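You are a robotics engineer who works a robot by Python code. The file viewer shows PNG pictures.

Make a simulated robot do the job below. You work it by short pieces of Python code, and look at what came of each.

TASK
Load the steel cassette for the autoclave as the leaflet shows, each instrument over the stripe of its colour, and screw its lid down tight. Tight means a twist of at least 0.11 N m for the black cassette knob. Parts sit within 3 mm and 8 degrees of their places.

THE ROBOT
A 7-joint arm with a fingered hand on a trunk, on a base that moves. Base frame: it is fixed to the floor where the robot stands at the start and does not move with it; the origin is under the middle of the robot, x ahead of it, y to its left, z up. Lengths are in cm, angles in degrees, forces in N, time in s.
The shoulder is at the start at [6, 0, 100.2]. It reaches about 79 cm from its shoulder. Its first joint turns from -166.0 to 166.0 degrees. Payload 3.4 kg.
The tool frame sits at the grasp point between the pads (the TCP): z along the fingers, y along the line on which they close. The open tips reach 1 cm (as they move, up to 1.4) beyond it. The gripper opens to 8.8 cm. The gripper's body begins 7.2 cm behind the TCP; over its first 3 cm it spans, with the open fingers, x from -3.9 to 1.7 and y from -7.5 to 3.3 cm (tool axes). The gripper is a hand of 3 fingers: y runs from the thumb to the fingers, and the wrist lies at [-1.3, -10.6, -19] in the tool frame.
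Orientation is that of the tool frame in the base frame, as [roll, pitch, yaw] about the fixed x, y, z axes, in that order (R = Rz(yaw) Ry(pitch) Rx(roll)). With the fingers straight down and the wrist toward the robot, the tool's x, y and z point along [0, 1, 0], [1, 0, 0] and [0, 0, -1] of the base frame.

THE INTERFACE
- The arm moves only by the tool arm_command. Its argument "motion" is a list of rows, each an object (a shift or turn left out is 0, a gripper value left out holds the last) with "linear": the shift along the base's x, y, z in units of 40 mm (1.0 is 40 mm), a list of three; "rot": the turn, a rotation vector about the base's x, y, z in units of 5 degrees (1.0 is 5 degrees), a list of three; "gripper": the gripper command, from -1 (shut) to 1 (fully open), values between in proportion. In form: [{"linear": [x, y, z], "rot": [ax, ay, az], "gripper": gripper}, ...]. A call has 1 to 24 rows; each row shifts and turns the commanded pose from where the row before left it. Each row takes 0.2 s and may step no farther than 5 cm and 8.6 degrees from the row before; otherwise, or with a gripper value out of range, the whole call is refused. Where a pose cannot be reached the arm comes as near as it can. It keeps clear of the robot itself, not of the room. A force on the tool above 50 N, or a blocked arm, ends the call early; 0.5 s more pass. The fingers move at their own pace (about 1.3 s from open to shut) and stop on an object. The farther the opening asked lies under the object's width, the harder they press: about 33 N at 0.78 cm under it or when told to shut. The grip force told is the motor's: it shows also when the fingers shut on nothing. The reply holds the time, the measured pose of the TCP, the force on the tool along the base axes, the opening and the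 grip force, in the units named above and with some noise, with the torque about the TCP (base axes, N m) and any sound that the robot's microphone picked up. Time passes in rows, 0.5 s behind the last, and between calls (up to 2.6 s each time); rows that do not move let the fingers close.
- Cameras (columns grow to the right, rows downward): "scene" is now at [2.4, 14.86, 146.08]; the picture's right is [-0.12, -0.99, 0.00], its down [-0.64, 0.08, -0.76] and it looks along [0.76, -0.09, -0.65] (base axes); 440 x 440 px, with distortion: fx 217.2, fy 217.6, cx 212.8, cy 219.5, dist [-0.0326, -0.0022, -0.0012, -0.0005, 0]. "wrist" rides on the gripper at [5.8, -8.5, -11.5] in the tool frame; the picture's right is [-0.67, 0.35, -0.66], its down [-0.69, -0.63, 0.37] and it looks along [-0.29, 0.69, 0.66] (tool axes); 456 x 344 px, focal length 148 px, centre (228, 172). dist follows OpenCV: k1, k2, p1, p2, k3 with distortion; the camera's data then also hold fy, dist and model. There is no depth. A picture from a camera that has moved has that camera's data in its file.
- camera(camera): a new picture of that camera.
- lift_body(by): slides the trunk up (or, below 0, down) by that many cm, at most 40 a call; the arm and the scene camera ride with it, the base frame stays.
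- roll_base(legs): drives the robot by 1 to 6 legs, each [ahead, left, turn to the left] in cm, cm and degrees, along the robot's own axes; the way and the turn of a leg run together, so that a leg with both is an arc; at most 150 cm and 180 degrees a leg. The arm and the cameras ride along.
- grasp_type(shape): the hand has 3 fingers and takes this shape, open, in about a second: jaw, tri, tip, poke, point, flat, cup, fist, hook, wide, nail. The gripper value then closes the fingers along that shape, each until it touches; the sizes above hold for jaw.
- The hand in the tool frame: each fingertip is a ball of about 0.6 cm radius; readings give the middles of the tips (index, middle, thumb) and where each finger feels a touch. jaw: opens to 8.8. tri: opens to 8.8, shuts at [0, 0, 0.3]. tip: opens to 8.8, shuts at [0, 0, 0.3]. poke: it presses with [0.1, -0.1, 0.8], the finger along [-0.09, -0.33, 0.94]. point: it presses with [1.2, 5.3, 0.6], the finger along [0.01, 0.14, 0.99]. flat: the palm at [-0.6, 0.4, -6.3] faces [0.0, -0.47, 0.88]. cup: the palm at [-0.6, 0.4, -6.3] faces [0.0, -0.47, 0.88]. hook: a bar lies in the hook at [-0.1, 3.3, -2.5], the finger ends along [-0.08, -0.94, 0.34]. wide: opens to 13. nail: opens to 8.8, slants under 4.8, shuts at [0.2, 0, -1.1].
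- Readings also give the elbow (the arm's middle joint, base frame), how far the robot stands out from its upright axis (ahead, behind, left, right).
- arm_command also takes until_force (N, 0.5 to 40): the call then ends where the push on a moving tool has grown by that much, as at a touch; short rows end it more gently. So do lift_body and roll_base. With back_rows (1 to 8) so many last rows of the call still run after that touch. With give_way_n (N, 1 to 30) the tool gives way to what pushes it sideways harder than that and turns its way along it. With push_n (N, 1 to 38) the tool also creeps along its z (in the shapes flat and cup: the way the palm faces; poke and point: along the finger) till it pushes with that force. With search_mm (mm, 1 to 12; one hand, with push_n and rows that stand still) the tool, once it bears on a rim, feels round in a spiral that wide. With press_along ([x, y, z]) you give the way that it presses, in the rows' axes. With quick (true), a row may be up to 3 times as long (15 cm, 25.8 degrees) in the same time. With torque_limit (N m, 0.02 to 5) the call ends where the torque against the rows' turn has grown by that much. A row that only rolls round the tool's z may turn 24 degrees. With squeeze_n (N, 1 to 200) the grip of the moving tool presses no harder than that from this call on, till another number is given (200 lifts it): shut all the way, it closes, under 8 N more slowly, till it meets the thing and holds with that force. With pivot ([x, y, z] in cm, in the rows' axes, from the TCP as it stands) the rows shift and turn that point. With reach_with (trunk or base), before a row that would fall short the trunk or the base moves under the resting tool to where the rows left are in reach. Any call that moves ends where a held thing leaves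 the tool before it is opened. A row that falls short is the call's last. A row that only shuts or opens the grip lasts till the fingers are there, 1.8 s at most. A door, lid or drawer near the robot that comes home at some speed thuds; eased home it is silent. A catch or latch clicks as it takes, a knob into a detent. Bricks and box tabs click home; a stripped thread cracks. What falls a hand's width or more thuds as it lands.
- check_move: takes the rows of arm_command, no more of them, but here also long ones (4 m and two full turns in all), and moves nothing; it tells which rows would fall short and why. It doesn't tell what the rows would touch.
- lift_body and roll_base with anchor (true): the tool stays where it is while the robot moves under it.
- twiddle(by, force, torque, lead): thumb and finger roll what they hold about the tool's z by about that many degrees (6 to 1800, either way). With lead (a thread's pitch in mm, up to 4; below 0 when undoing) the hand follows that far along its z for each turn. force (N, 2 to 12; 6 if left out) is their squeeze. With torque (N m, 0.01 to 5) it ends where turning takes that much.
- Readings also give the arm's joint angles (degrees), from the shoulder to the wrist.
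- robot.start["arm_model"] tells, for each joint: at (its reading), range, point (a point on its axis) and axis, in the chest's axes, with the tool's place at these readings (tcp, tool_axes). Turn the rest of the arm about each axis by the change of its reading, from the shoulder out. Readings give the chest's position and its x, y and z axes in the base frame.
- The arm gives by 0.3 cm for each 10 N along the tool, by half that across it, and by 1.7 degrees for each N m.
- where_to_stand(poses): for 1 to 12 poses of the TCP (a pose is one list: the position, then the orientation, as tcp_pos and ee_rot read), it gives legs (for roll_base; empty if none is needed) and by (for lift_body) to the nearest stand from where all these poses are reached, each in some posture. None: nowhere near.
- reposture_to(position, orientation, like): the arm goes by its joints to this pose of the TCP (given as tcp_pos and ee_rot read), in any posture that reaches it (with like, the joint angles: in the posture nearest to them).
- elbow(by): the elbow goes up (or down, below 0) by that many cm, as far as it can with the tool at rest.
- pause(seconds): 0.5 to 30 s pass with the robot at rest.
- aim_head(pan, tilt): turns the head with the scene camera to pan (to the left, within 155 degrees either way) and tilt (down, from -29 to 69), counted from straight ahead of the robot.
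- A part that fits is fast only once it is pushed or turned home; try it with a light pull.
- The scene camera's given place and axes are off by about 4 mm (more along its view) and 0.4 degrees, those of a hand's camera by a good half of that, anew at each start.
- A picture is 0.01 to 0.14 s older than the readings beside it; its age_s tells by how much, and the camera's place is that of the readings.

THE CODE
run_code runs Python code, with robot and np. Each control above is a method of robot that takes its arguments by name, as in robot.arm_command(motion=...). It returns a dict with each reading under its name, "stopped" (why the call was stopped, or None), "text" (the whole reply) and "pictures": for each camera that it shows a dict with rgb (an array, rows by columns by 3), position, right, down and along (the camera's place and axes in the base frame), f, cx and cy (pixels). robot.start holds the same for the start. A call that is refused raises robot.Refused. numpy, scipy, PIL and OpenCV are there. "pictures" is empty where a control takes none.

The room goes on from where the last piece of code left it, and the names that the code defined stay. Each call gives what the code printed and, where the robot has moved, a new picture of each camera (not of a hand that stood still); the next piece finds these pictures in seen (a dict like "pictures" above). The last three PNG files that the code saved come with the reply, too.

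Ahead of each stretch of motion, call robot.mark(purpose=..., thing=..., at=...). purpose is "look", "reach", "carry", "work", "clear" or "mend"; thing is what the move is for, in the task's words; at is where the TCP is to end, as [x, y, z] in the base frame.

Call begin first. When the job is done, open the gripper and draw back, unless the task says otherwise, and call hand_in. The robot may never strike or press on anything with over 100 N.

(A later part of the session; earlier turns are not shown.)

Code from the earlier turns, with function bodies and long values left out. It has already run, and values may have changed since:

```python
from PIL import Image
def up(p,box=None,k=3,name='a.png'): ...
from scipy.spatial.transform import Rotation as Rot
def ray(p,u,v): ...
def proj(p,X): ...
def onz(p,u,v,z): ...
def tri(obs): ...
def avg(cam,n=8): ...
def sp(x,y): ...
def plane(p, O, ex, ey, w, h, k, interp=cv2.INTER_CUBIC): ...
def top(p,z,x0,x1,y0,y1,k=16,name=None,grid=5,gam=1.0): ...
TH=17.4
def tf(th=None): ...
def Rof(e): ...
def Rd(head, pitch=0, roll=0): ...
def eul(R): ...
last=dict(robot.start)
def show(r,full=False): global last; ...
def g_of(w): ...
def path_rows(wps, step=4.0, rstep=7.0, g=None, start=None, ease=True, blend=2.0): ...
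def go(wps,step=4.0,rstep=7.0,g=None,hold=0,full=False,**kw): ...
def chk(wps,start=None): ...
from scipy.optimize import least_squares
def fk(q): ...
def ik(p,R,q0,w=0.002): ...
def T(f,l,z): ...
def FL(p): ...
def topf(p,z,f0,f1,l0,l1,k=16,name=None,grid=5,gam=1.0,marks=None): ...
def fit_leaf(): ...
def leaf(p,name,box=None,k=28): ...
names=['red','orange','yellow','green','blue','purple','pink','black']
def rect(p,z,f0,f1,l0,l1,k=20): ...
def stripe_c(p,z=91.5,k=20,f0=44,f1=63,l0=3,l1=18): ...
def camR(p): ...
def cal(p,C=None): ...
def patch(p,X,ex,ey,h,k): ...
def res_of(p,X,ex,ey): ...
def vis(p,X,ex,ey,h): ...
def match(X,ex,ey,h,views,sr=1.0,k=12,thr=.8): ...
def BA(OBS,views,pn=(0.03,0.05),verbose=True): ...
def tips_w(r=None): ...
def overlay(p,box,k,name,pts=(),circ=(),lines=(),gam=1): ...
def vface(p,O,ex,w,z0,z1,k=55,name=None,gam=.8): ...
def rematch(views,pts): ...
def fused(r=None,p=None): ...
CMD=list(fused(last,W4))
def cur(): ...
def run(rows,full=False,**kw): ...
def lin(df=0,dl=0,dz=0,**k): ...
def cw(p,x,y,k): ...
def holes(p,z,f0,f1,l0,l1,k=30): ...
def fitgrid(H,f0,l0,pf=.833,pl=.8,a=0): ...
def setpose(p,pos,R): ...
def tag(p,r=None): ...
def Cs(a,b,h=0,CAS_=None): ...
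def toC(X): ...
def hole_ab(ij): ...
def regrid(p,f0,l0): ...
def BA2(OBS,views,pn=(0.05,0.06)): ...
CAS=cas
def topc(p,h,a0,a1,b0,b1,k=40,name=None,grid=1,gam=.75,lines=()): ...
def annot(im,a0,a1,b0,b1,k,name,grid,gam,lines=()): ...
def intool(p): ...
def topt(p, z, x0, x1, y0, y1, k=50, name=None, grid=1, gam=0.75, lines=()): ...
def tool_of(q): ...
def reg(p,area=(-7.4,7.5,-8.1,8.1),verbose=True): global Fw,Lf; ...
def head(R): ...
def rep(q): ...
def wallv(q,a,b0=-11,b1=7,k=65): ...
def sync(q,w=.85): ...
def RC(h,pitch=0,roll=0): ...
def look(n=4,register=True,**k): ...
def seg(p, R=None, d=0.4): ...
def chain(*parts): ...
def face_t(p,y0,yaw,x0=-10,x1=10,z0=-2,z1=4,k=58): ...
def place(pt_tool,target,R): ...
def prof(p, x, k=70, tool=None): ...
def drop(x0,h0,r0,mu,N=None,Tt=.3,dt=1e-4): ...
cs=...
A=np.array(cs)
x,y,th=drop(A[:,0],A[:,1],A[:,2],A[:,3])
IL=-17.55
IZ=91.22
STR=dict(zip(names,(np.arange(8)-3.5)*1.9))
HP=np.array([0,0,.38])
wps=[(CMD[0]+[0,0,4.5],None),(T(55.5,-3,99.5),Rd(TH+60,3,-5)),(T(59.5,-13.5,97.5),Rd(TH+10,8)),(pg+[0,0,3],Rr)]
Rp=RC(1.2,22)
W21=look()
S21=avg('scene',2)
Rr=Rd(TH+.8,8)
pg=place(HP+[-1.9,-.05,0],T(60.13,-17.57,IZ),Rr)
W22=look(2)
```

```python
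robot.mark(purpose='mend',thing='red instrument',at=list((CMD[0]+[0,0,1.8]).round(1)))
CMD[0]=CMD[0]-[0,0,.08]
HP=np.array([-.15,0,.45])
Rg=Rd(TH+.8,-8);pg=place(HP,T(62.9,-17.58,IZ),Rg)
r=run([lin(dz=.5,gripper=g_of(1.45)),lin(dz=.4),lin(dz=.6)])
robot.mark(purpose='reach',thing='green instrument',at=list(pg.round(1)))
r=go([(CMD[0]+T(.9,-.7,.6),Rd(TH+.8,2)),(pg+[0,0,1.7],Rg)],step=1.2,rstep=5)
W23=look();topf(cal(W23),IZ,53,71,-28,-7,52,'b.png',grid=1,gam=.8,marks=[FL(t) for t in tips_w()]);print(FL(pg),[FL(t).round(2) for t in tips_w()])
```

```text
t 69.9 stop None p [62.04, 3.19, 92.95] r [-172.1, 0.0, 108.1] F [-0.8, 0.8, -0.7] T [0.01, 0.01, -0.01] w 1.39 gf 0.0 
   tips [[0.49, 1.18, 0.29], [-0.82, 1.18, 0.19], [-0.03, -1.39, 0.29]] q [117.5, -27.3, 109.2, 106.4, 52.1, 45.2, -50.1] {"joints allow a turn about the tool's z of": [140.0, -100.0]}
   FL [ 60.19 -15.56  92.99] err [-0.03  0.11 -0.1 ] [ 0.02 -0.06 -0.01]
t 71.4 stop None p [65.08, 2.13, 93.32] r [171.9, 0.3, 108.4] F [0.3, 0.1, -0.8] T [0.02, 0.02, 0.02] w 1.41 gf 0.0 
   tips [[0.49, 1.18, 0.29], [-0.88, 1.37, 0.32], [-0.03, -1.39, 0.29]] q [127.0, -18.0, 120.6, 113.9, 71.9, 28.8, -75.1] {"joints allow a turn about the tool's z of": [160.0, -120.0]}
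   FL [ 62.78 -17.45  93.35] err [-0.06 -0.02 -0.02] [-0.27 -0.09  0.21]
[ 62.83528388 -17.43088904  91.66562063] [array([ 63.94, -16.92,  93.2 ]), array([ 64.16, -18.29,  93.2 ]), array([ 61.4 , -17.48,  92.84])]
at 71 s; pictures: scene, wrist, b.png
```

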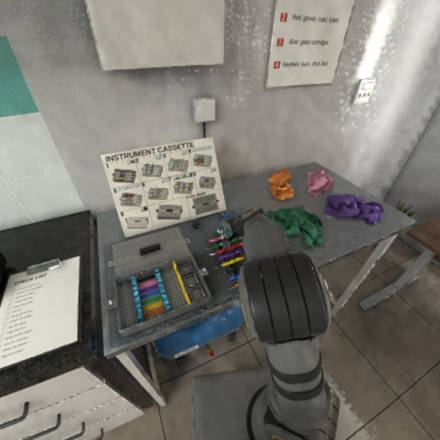

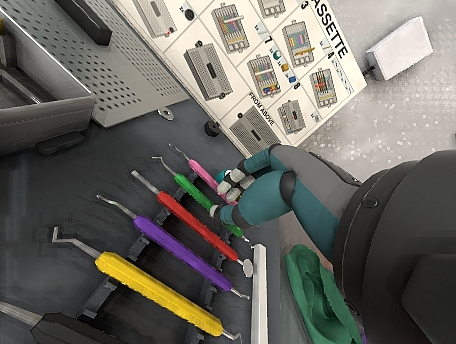

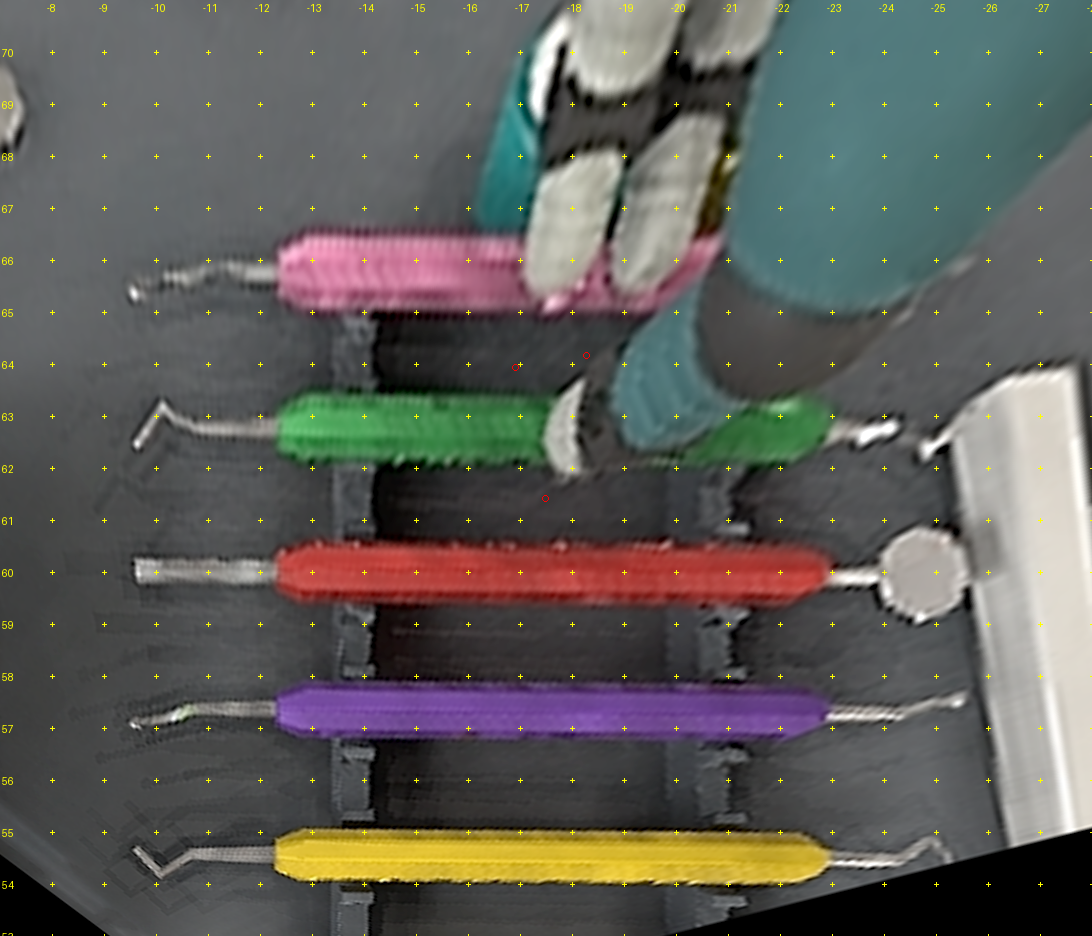

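```python
pg=place(HP+[0,-.05,0],T(62.8,-17.58,IZ),Rg)
r=run(chain((pg,Rg,.45)),until_force=3)
if not r['stopped']:
    r=run([dict(gripper=-1)],squeeze_n=12)
W24=look(2)
print(FL(fused(last,W24)[0]).round(2),FL(pg).round(2))
topt(W24,.45,-10,10,-3.5,3.5,56,'a.png')
```

```text
t 72.7 stop None p [64.93, 2.17, 91.58] r [171.9, 0.2, 108.4] F [-0.1, -0.4, 0.3] T [-0.04, -0.01, 0.01] w 1.41 gf 0.0 
   tips [[0.49, 1.18, 0.29], [-0.88, 1.37, 0.32], [-0.03, -1.39, 0.29]] q [129.6, -19.9, 123.3, 115.1, 78.3, 28.3, -81.1] {"joints allow a turn about the tool's z of": [160.0, -130.0]}
   FL [ 62.7  -17.41  91.62] err [-0.08  0.02 -0.05] [-0.23 -0.07  0.21]
t 74.0 stop None p [64.91, 2.17, 91.56] r [172.0, 0.3, 108.4] F [-0.3, -0.7, -0.3] T [0.01, 0.01, -0.02] w 0.4 gf 11.8 
   tips [[0.61, 0.81, 0.39], [-0.87, 0.78, 0.27], [0.02, -0.9, 0.22]] q [129.6, -19.9, 123.3, 115.1, 78.3, 28.3, -81.0] {'mean force': [0.34, 0.03, 0.36], 'touch': [[0.62, 0.42, 0.46], [-0.88, 0.51, 0.25], [0.08, -0.49, 0.22]], "joints allow a turn about the tool's z of": [160.0, -130.0]}
   FL [ 62.69 -17.4   91.61] err [-0.07  0.02 -0.05] [-0.25 -0.02  0.17]
[ 62.73 -17.46  91.61] [ 62.78 -17.43  91.67]
at 74 s; pictures: scene, wrist, a.png
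```

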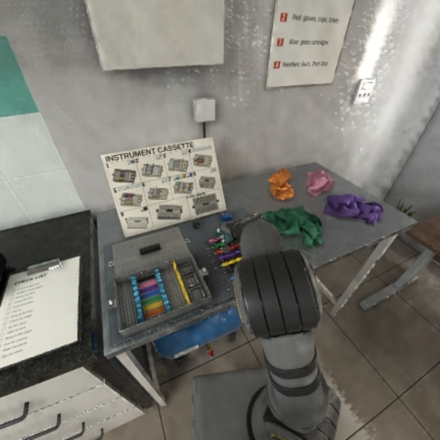

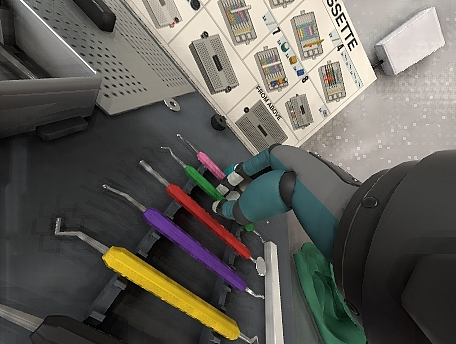

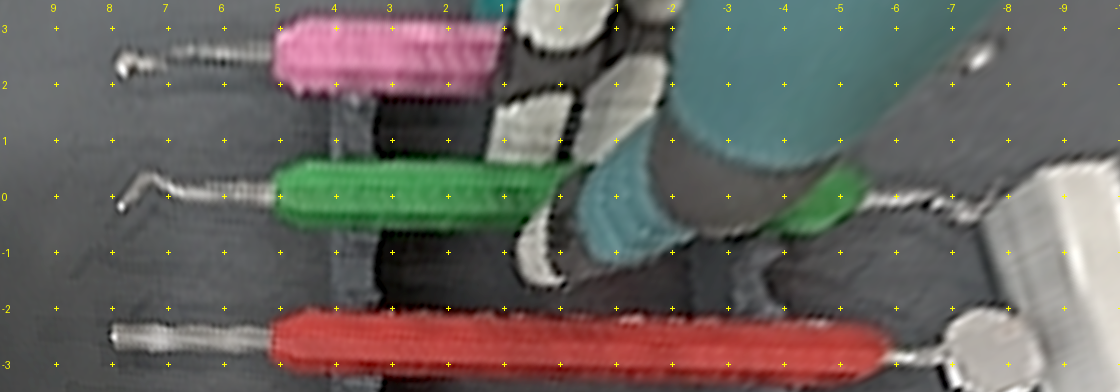

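```python
RO=.07
def carry_to(pt,Rp,hp,zc=97.6,back=0):
    p0,R0=cur();f,l,z=FL(p0);pe=place(hp,pt,Rp);f2,l2,z2=FL(pe)
    Rm=lambda t:Rot.from_rotvec(t*(Rp*R0.inv()).as_rotvec())*R0
    wps=[(T(f,l,z+2.0),None),(T(f+(f2-f)*.08,l+(l2-l)*.08,zc-1.2),Rm(.1)),(T(f+(f2-f)*.25,l+(l2-l)*.25,zc),Rm(.3)),(T(f+(f2-f)*.78,l+(l2-l)*.78,zc),Rm(.85)),(T(f+(f2-f)*.96,l+(l2-l)*.96,max(zc-1.3,z2+.6)),Rp),(pe,Rp)]
    rows=[lin(dz=.7)]+path_rows(wps,step=3.2,rstep=7.5,start=(p0+[0,0,.7],R0));return rows
hp=np.array([-.2,0,.45]);Rp=RC(.6,-8)
robot.mark(purpose='carry',thing='green instrument',at=list(place(hp,Cs(STR['green']+RO,0,1.5),Rp).round(1)))
r=run(carry_to(Cs(STR['green']+RO,0,3.3),Rp,hp));print(last['elbow'])
W25=look();Q25=reg(W25);rep(Q25)
topt(W25,.45,-10,10,-3.5,3.5,56,'a.png');topc(Q25,1.5,-9,9,-10,10,56,'b.png')
```

```text
t 77.4 stop None p [46.77, 26.16, 93.81] r [172.0, 0.1, 107.8] F [0.3, 0.3, -0.4] T [0.01, 0.0, -0.04] w 0.41 gf 12.1 
   tips [[0.64, 0.65, 0.43], [-0.87, 0.78, 0.27], [0.02, -0.9, 0.22]] q [76.3, 4.6, 131.6, 128.3, -63.8, 31.9, 86.1] {'touch': [[0.6, 0.34, 0.32], [-0.85, 0.47, 0.34], [0.01, -0.52, 0.18]], "joints allow a turn about the tool's z of": [170.0, -230.0]}
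   FL [52.45 10.94 93.83] err [ 0.04 -0.03  0.03] [-0.09  0.02  0.21]
[19.99, -2.21, 126.07]
reg n 19 shift C [-0.03  0.02  0.01] rot [-0.03  0.03  0.01] res 0.02
tool in C [-0.9   0.15  3.8 ] head 0.79 tilt [7.94 0.05] | cmd [-0.94  0.19  3.75] 0.6
at 77 s; pictures: scene, wrist, a.png, b.png
```

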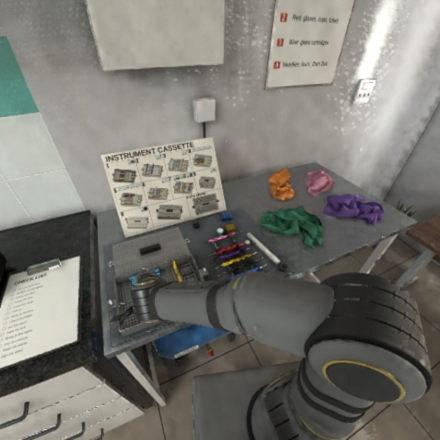

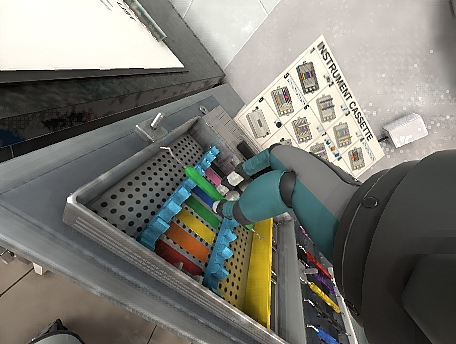

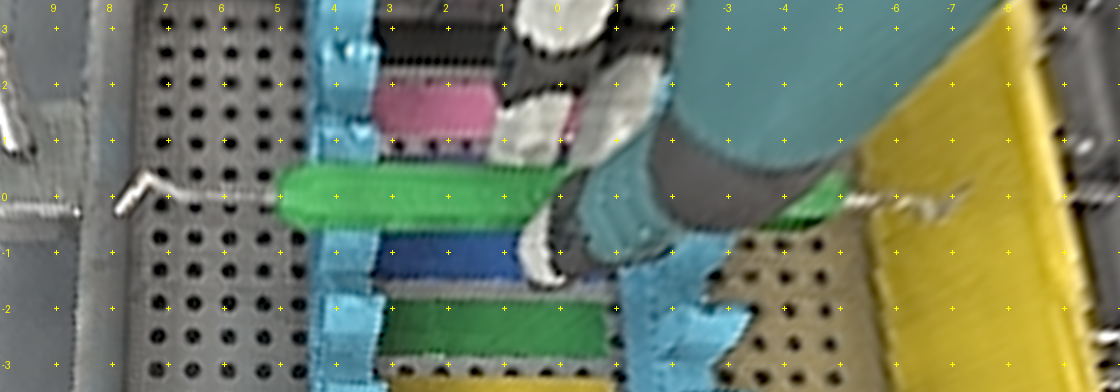

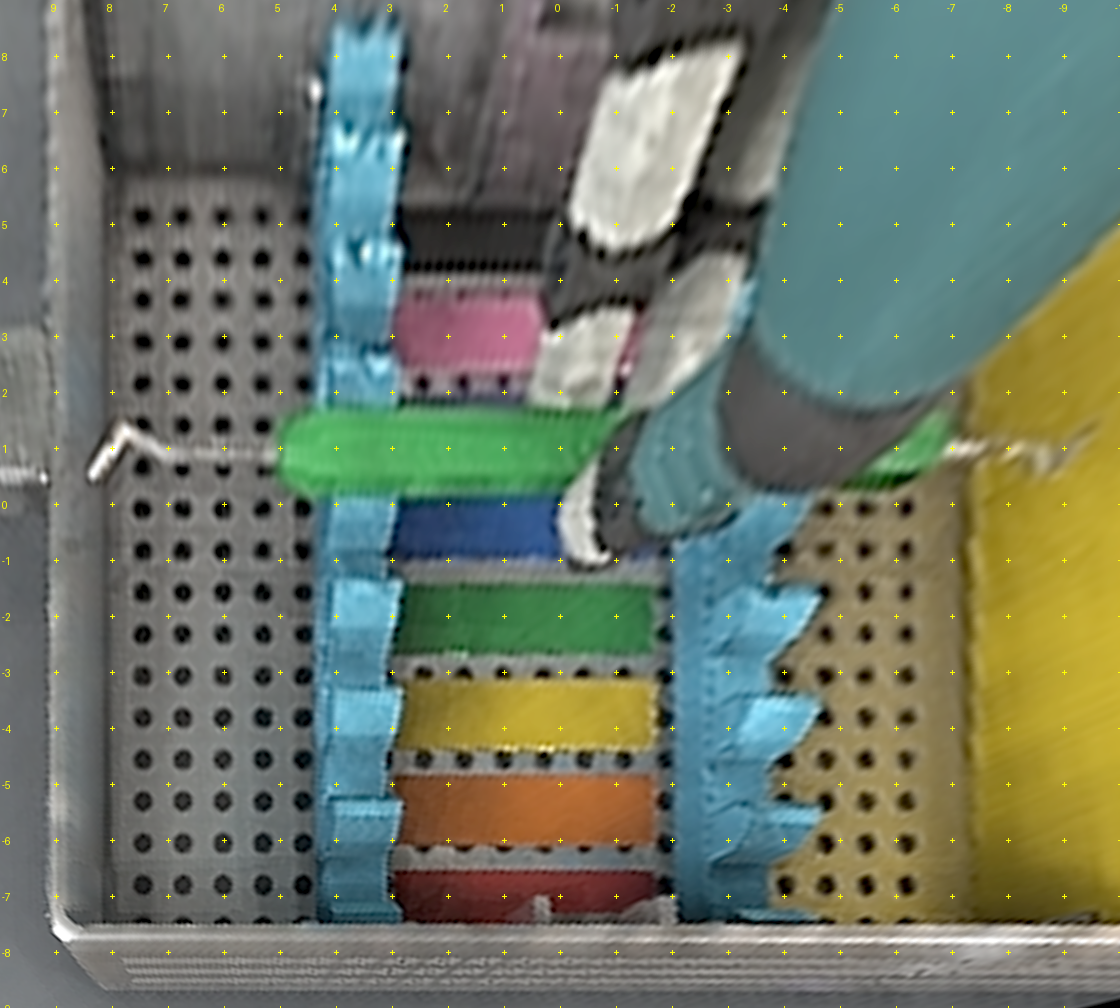

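```python
HL=10.56
CT=intool(W25)['position'];print(CT)
def inhand(xl,yl,xr,yr,z0,yc,xc=0,L=HL):
    dl=np.array([xl,yl,z0])-CT;dr=np.array([xr,yr,z0])-CT
    def pts(s):return CT+s[0]*dl,CT+s[1]*dr
    def f(s):
        A,B=pts(s);t=(xc-B[0])/(A[0]-B[0]);M=B+t*(A-B);return [(np.linalg.norm(A-B)-L)/.05,(M[1]-yc)/.05,(M[2]-z0)/.12]
    A,B=pts(least_squares(f,[1,1]).x);d=(A-B)/np.linalg.norm(A-B)
    print('centre',((A+B)/2).round(2),'yaw',np.degrees(np.arcsin(d[1])).round(1),'dip of +x end',np.degrees(np.arcsin(d[2])).round(1));return (A+B)/2,d
def aim(d,R0,axis=None):
    # least turn of R0 that lays tool direction d along the cassette's long axis
    w=R0.apply(d);L=tf(CAS[3])[1] if axis is None else axis;L=L*np.sign(L@w);v=np.cross(w,L);return Rot.from_rotvec(v/np.linalg.norm(v)*np.arcsin(np.linalg.norm(v)))*R0
def ends(p,z=.45,xc=-.2,name='a.png'):
    im=np.hstack([topt(p,z,xc+3.2,xc+8.7,-1.5,1.5,105,grid=.5),topt(p,z,xc-8.7,xc-3.2,-1.5,1.5,105,grid=.5)])
    if name:Image.fromarray(im).save(name)
    return im
Image.fromarray(np.vstack([ends(W24),ends(W25)])).save('a.png')
inhand(5.08,.05,-5.5,-.06,.45,0);hc,hd=inhand(5.03,-.02,-5.1,-.08,.45,-.05)
```

```text
[  6.14396922  -8.78581536 -11.41693222]
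centre [-0.2  -0.    0.45] yaw 0.8 dip of +x end 0.2
centre [-0.2  -0.04  0.46] yaw -2.6 dip of +x end -4.0
at 77 s; pictures: a.png
```

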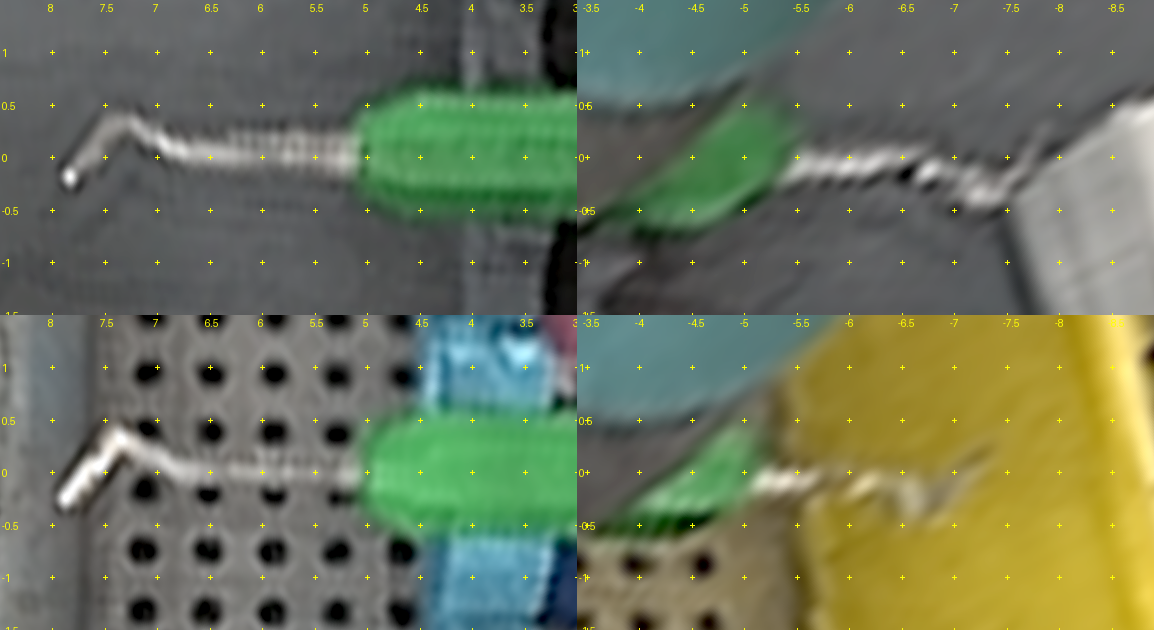

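```python
sync(Q25,.6)
Rp=aim(hd,RC(0,-8));a=STR['green']+RO
r=run(chain((place(hc,Cs(a,0,2.7),Rp),Rp,.3),(place(hc,Cs(a,0,1.9),Rp),None,.3),(place(hc,Cs(a,0,1.1),Rp),None,.16)),until_force=6)
W26=look();Q26=reg(W26);P_,R_=rep(Q26);print(toC(P_+R_.apply(hc)))
ends(W26);topc(Q26,1.5,-9,9,-10,10,56,'b.png');up(W26,(130,110,300,280),6.5,'c.png')
```

```text
t 80.4 stop stopped in row 11: the force on the tool changed by as much as was asked; the commanded pose now lies on the row's line, as far along as the tool got p [46.69, 26.27, 91.87] r [171.9, 3.9, 103.6] F [-0.6, 1.1, 2.6] T [0.04, 0.04, 0.01] w 0.4 gf 12.0 
   tips [[0.49, 0.63, 0.41], [-0.87, 0.78, 0.27], [0.02, -0.9, 0.22]] q [74.7, -3.0, 131.4, 126.8, -62.0, 33.8, 90.4] {'touch': [[0.53, 0.37, 0.24], [-0.93, 0.5, 0.35], [-0.01, -0.56, 0.25]], "joints allow a turn about the tool's z of": [160.0, -20.0], 'stopped in row 11': "the force on the tool changed by as much as was asked; the commanded pose now lies on the row's line, as far along as the tool got"}
   FL [52.44 11.06 91.85] err [-0.02  0.06  0.24] [-0.33  0.02 -0.2 ]
reg n 20 shift C [-0.05 -0.03  0.02] rot [-0.05 -0.03  0.02] res 0.03
tool in C [-0.92  0.22  1.82] head -2.76 tilt [ 7.83 -4.28] | cmd [-0.92  0.29  1.79] -2.63
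[-0.90598211 -0.01024246  1.3735443 ]
at 80 s; pictures: scene, wrist, a.png, b.png, c.png
```

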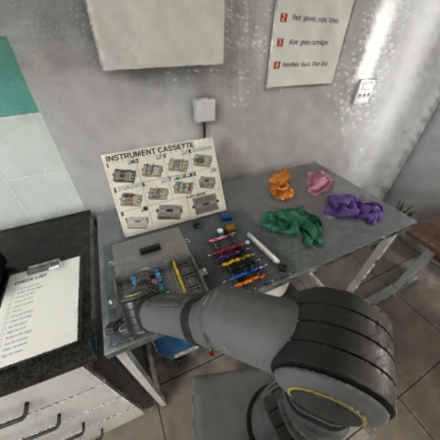

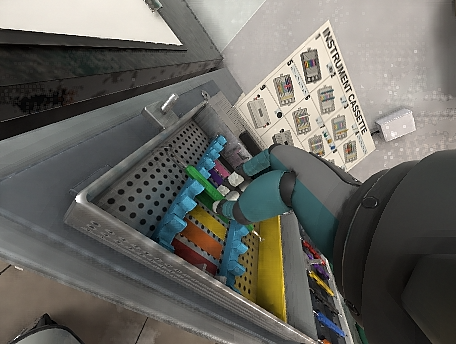

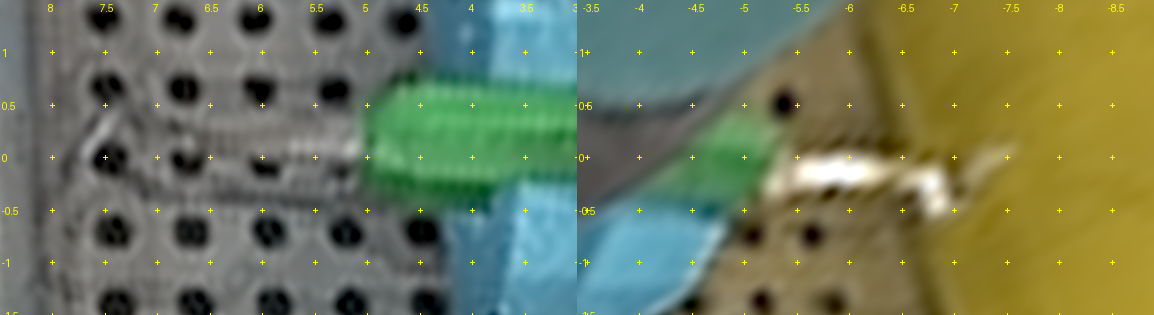

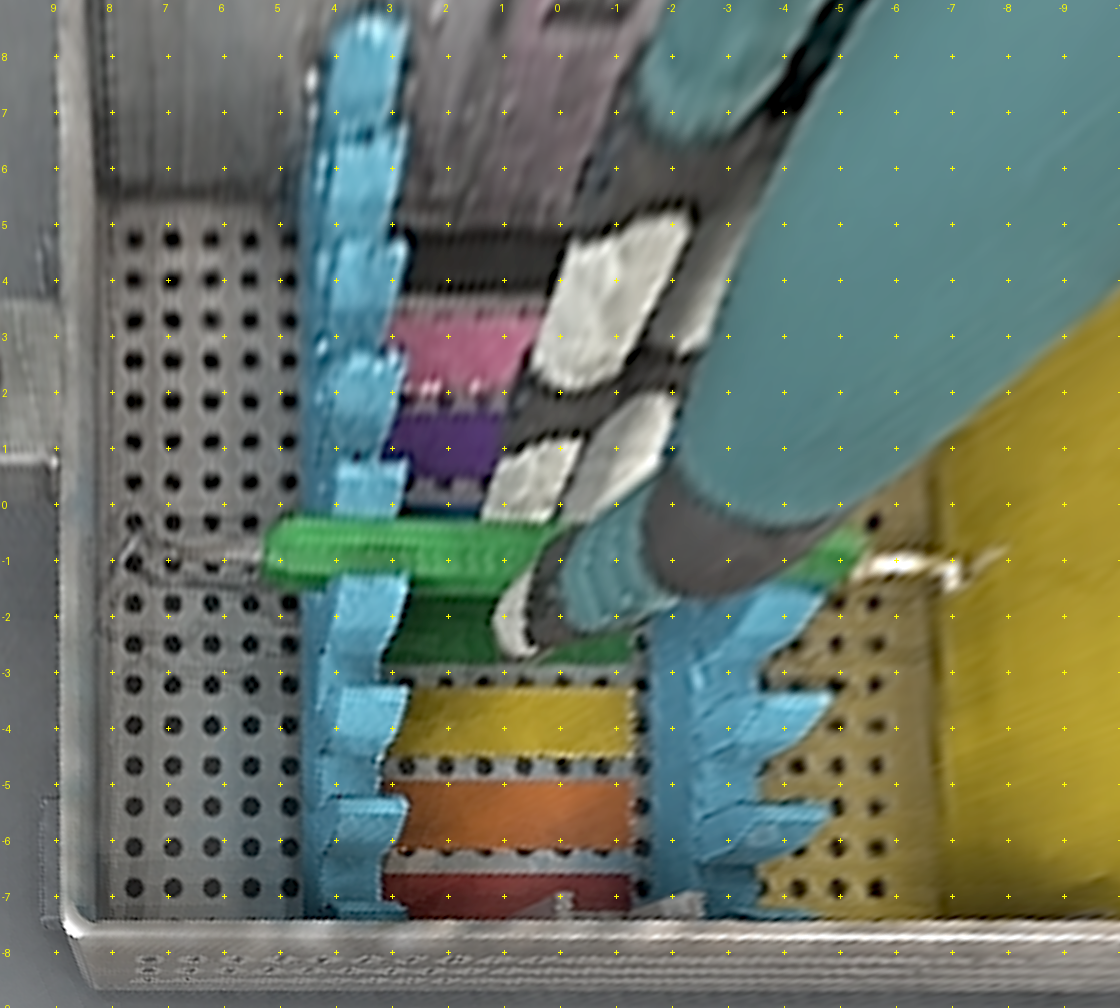

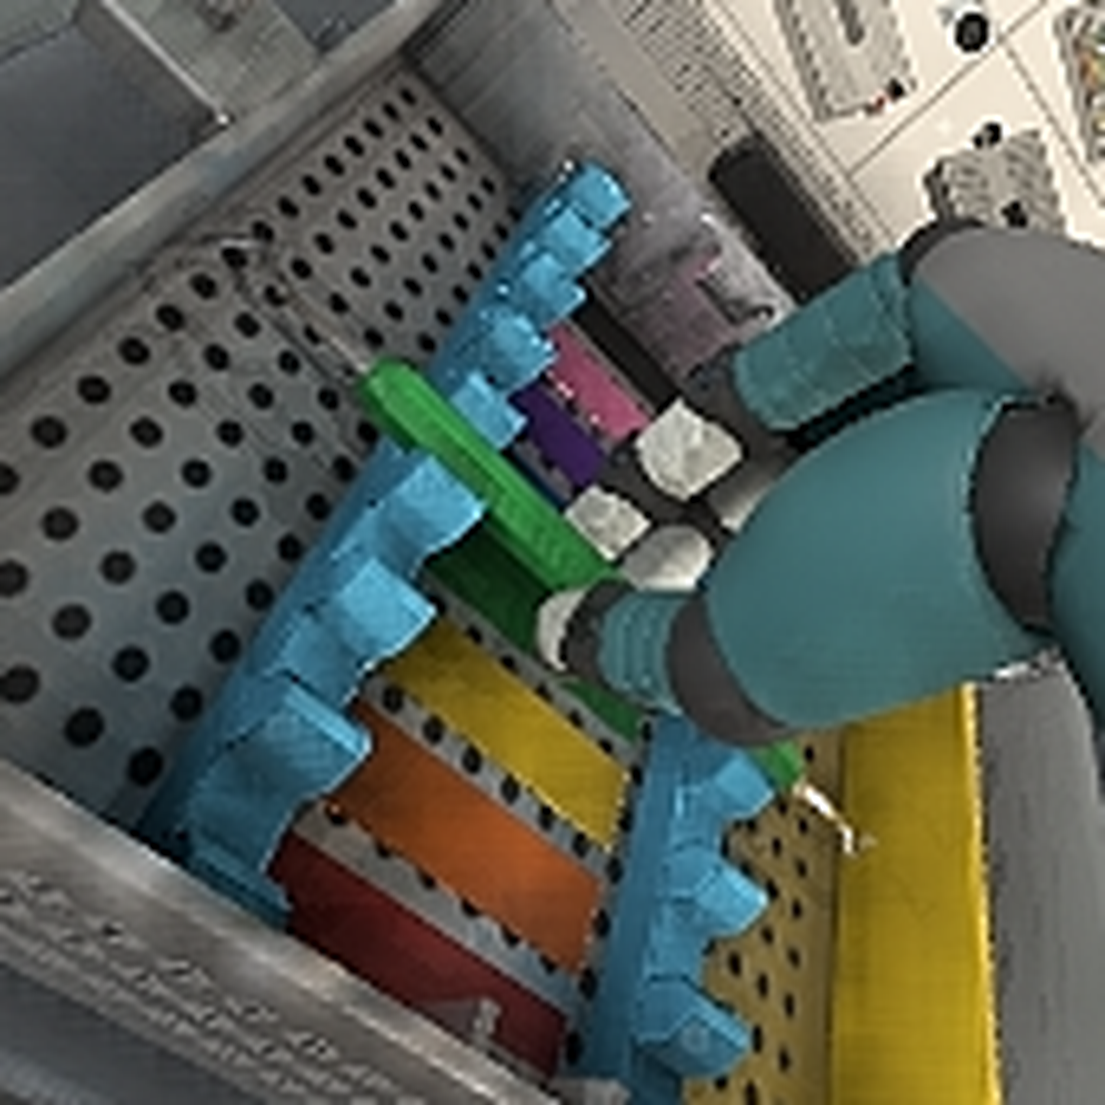

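```python
sync(Q26,.6)
def back_to(pe,Re,zc=97.3,up=1.6):
    p0,R0=cur();f,l,z=FL(p0);f2,l2,z2=FL(pe)
    Rm=lambda t:Rot.from_rotvec(t*(Re*R0.inv()).as_rotvec())*R0
    p1=p0-R0.apply([0,0,up]);f,l,z=FL(p1)
    wps=[(T(f+(f2-f)*.05,l+(l2-l)*.05,zc-1.3),Rm(.08)),(T(f+(f2-f)*.25,l+(l2-l)*.25,zc),Rm(.3)),(T(f+(f2-f)*.75,l+(l2-l)*.75,zc),Rm(.82)),(T(f+(f2-f)*.95,l+(l2-l)*.95,max(zc-1.6,z2+.5)),Rp_(Rm)),(pe,Re)]
    return path_rows([(p1,None)],step=.9,ease=False)+path_rows(wps,step=3.4,rstep=7.5,start=(p1,R0))
Rp_=lambda Rm:Rm(1)
HPr=np.array([-1.95,-.07,.35]);Rr=Rd(TH-.4,30);pg=place(HPr,T(60.0,-17.58,IZ),Rr);pre=pg-Rr.apply([0,0,2.0])
rows=back_to(pre,Rr);print(robot.check_move(motion=rows)['text'],len(rows))
robot.mark(purpose='clear',thing='green instrument',at=list((CMD[0]+[0,0,4]).round(1)))
r=run([dict(gripper=g_of(1.5))]+rows[:2])
W27=look(2);Q27=reg(W27);topc(Q27,1.45,-9,9,-10,10,56,'a.png')
robot.mark(purpose='reach',thing='red instrument',at=list(pg.round(1)))
r=run(rows[2:]);print(last['elbow'])
W28=look();topf(cal(W28),IZ,53,71,-28,-7,52,'b.png',grid=1,gam=.8,marks=[FL(t) for t in tips_w()]);print(FL(pg),[FL(t).round(2) for t in tips_w()])
```

```text
every row is in reach
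fingertips at the last pose, as now bent (base frame): [[63.4, 4.0, 92.6], [64.0, 2.7, 92.5], [62.3, 3.2, 93.5]] 13
t 82.6 stop None p [46.59, 26.35, 93.44] r [171.9, 3.9, 103.6] F [0.1, 0.7, 0.2] T [0.0, 0.01, -0.01] w 1.45 gf 0.1 
   tips [[0.52, 1.38, 0.39], [-0.96, 1.2, 0.32], [0.0, -1.41, 0.25]] q [73.5, 0.0, 131.4, 125.8, -61.0, 37.1, 87.7] {"joints allow a turn about the tool's z of": [160.0, -230.0]}
   FL [52.31 11.21 93.4 ] err [ 0.09  0.08 -0.04] [-0.15 -0.02 -0.01]
reg n 22 shift C [-0.1  -0.06 -0.01] rot [ 0.05  0.05 -0.06] res 0.07
t 85.3 stop None p [63.22, 3.46, 93.35] r [-150.1, 0.1, 107.0] F [-0.1, 0.7, -0.4] T [0.05, 0.01, 0.02] w 1.45 gf 0.1 
   tips [[0.52, 1.38, 0.39], [-0.96, 1.2, 0.32], [0.0, -1.41, 0.25]] q [31.6, 43.7, 60.4, 77.2, -39.0, 73.1, 11.2] {"joints allow a turn about the tool's z of": [90.0, -70.0]}
   FL [ 61.33 -15.64  93.36] err [ 0.05 -0.02  0.15] [-0.06 -0.08 -0.04]
[35.4, -10.31, 117.91]
[ 60.24922949 -15.63169246  91.48810889] [array([ 62.37, -15.09,  92.32]), array([ 62.24, -16.57,  92.48]), array([ 60.01, -15.59,  93.84])]
at 85 s; pictures: scene, wrist, a.png, b.png
```

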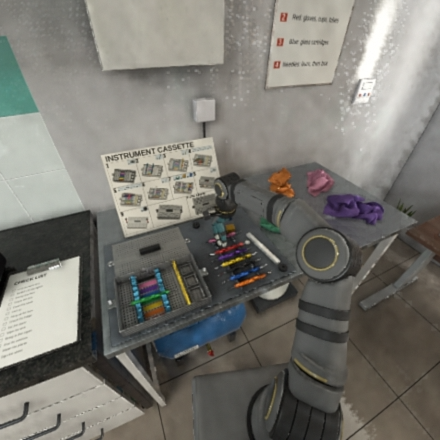

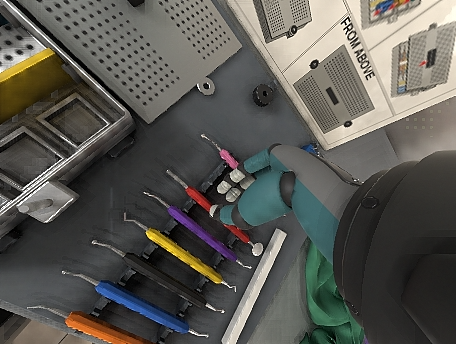

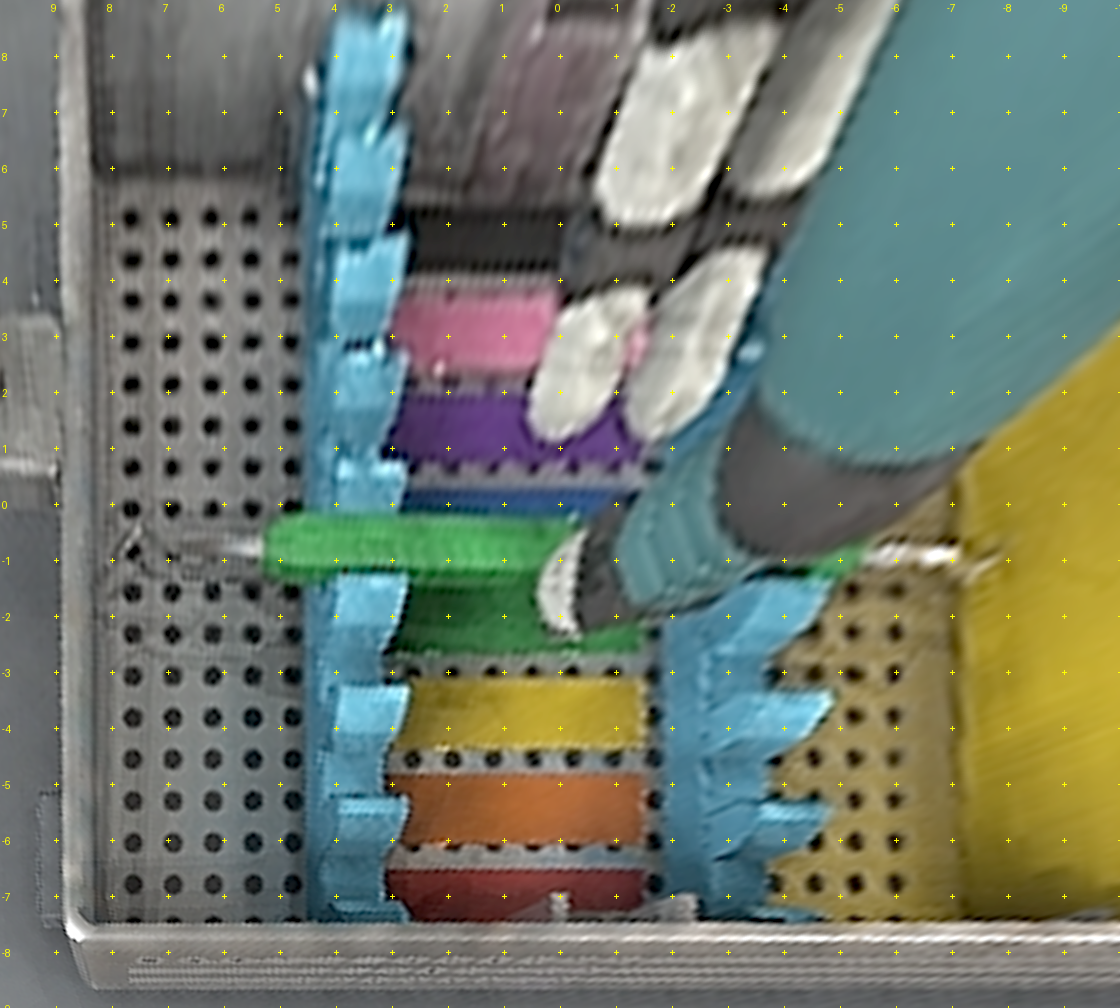

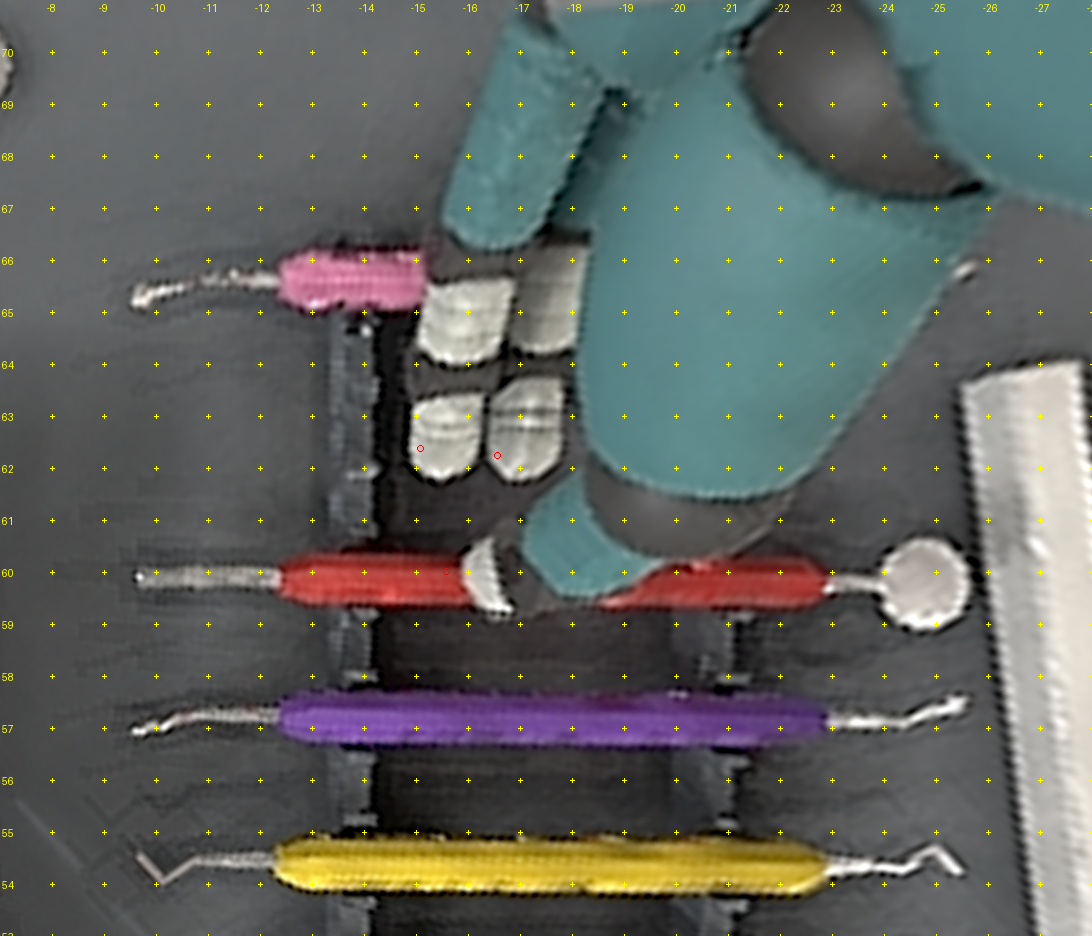

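```python
sync(cal(W28),.8)
pg=place(HPr+[0,.03,0],T(59.88,-17.65,IZ),Rr)
r=run(chain((pg-Rr.apply([0,0,1.2]),Rr,.45),(pg,Rr,.4)),until_force=3)
if not r['stopped']:
    r=run([dict(gripper=-1)],squeeze_n=12)
W29=look(2)
print(FL(fused(last,W29)[0]).round(2),FL(pg).round(2))
topt(W29,.35,-12,8,-3.5,3.5,56,'a.png');ends(W29,.35,-1.95,'b.png')
```

```text
t 87.1 stop None p [61.91, 2.95, 91.36] r [-149.8, -0.1, 107.1] F [1.8, 0.6, 1.8] T [0.01, 0.0, 0.0] w 1.44 gf 0.0 
   tips [[0.56, 1.31, 0.45], [-0.96, 1.2, 0.32], [0.0, -1.41, 0.25]] q [35.2, 43.2, 61.7, 83.4, -39.8, 69.4, 12.6] {'touch': [[0.53, 1.42, 0.98], None, None], "joints allow a turn about the tool's z of": [100.0, -80.0]}
   FL [ 59.97 -15.73  91.4 ] err [-0.13 -0.03 -0.1 ] [ 0.11  0.15 -0.02]
t 88.5 stop None p [61.9, 3.0, 91.32] r [-149.7, -0.1, 107.1] F [0.2, -0.5, -0.7] T [0.03, 0.02, 0.0] w 0.18 gf 12.7 
   tips [[0.57, 0.47, 0.34], [-0.92, 0.67, 0.31], [-0.03, -0.63, 0.2]] q [35.0, 43.2, 61.7, 83.4, -39.8, 69.4, 12.7] {'mean force': [0.15, -0.35, 0.17], 'touch': [[0.49, 0.3, -0.06], [-0.92, 0.27, 0.07], [0.03, -0.47, -0.09]], "joints allow a turn about the tool's z of": [100.0, -80.0]}
   FL [ 59.99 -15.62  91.38] err [-0.08  0.08 -0.1 ] [0.12 0.2  0.03]
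[ 59.98 -15.65  91.35] [ 60.1 -15.7  91.5]
at 89 s; pictures: scene, wrist, a.png, b.png
```

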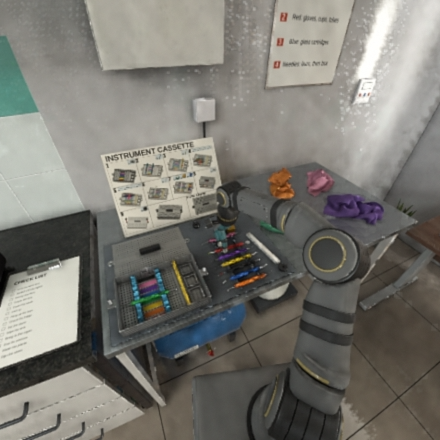

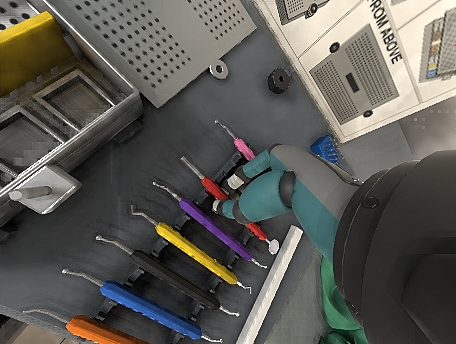

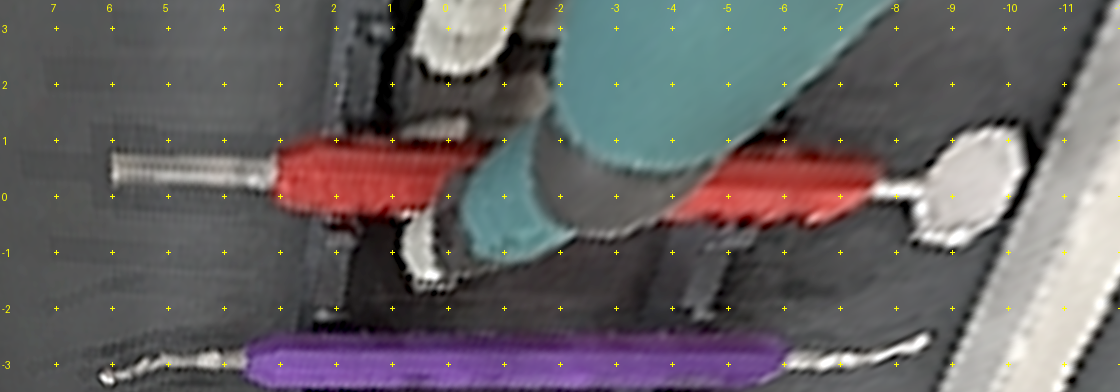

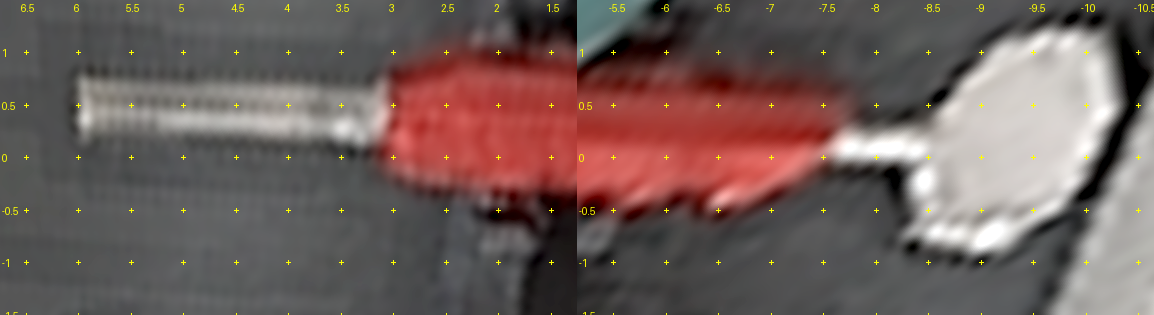

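```python
hc,hd=inhand(3.1,.38,-7.6,.12,-.3,-.09) if False else (np.array([-1.9,-.1,-.28]),None)
Rp=RC(1,30)
robot.mark(purpose='carry',thing='red instrument',at=list(place(hc,Cs(STR['red']+RO,0,1.5),Rp).round(1)))
rows=carry_to(Cs(STR['red']+RO+.7,0,4.2),Rp,hc);print(robot.check_move(motion=rows)['text'],len(rows))
r=run(rows);print(last['elbow'])
W30=look();Q30=reg(W30);rep(Q30)
Image.fromarray(np.vstack([ends(W29,-.28,-1.9),ends(W30,-.28,-1.9)])).save('a.png');topc(Q30,1.5,-10,5,-10,10,56,'b.png');topc(Q30,4.2,-10,-2,-10,10,56,'c.png')
```

```text
every row is in reach
fingertips at the last pose, as now bent (base frame): [[41.5, 26.9, 93.5], [42.1, 25.7, 93.3], [40.8, 26.2, 94.1]] 14
t 89.8 stop stopped in row 5: the held thing left the tool; the commanded pose is now the measured one p [61.22, 3.78, 94.91] r [-149.9, -0.1, 107.1] F [-0.5, 0.3, 0.1] T [-0.01, 0.0, -0.02] w 0.13 gf 12.1 
   tips [[0.6, 0.22, 0.23], [-0.94, 0.25, 0.1], [-0.08, -0.16, -0.06]] q [34.8, 39.4, 63.0, 81.8, -36.4, 73.2, 12.1] {"joints allow a turn about the tool's z of": [90.0, -80.0], 'stopped in row 5': 'the held thing left the tool; the commanded pose is now the measured one'}
   FL [ 59.55 -14.63  94.87] err [ 12.15 -27.34   0.9 ] [ 0.11  0.15 -0.89]
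[33.73, -10.32, 119.46]
reg n 21 shift C [ 0.09 -0.02 -0.  ] rot [-0.06 -0.02  0.06] res 0.05
tool in C [  6.56 -25.38   4.7 ] head 0.13 tilt [-28.79   0.11] | cmd [  6.4  -25.35   4.81] 0.17
at 90 s; pictures: scene, wrist, a.png, b.png, c.png
```

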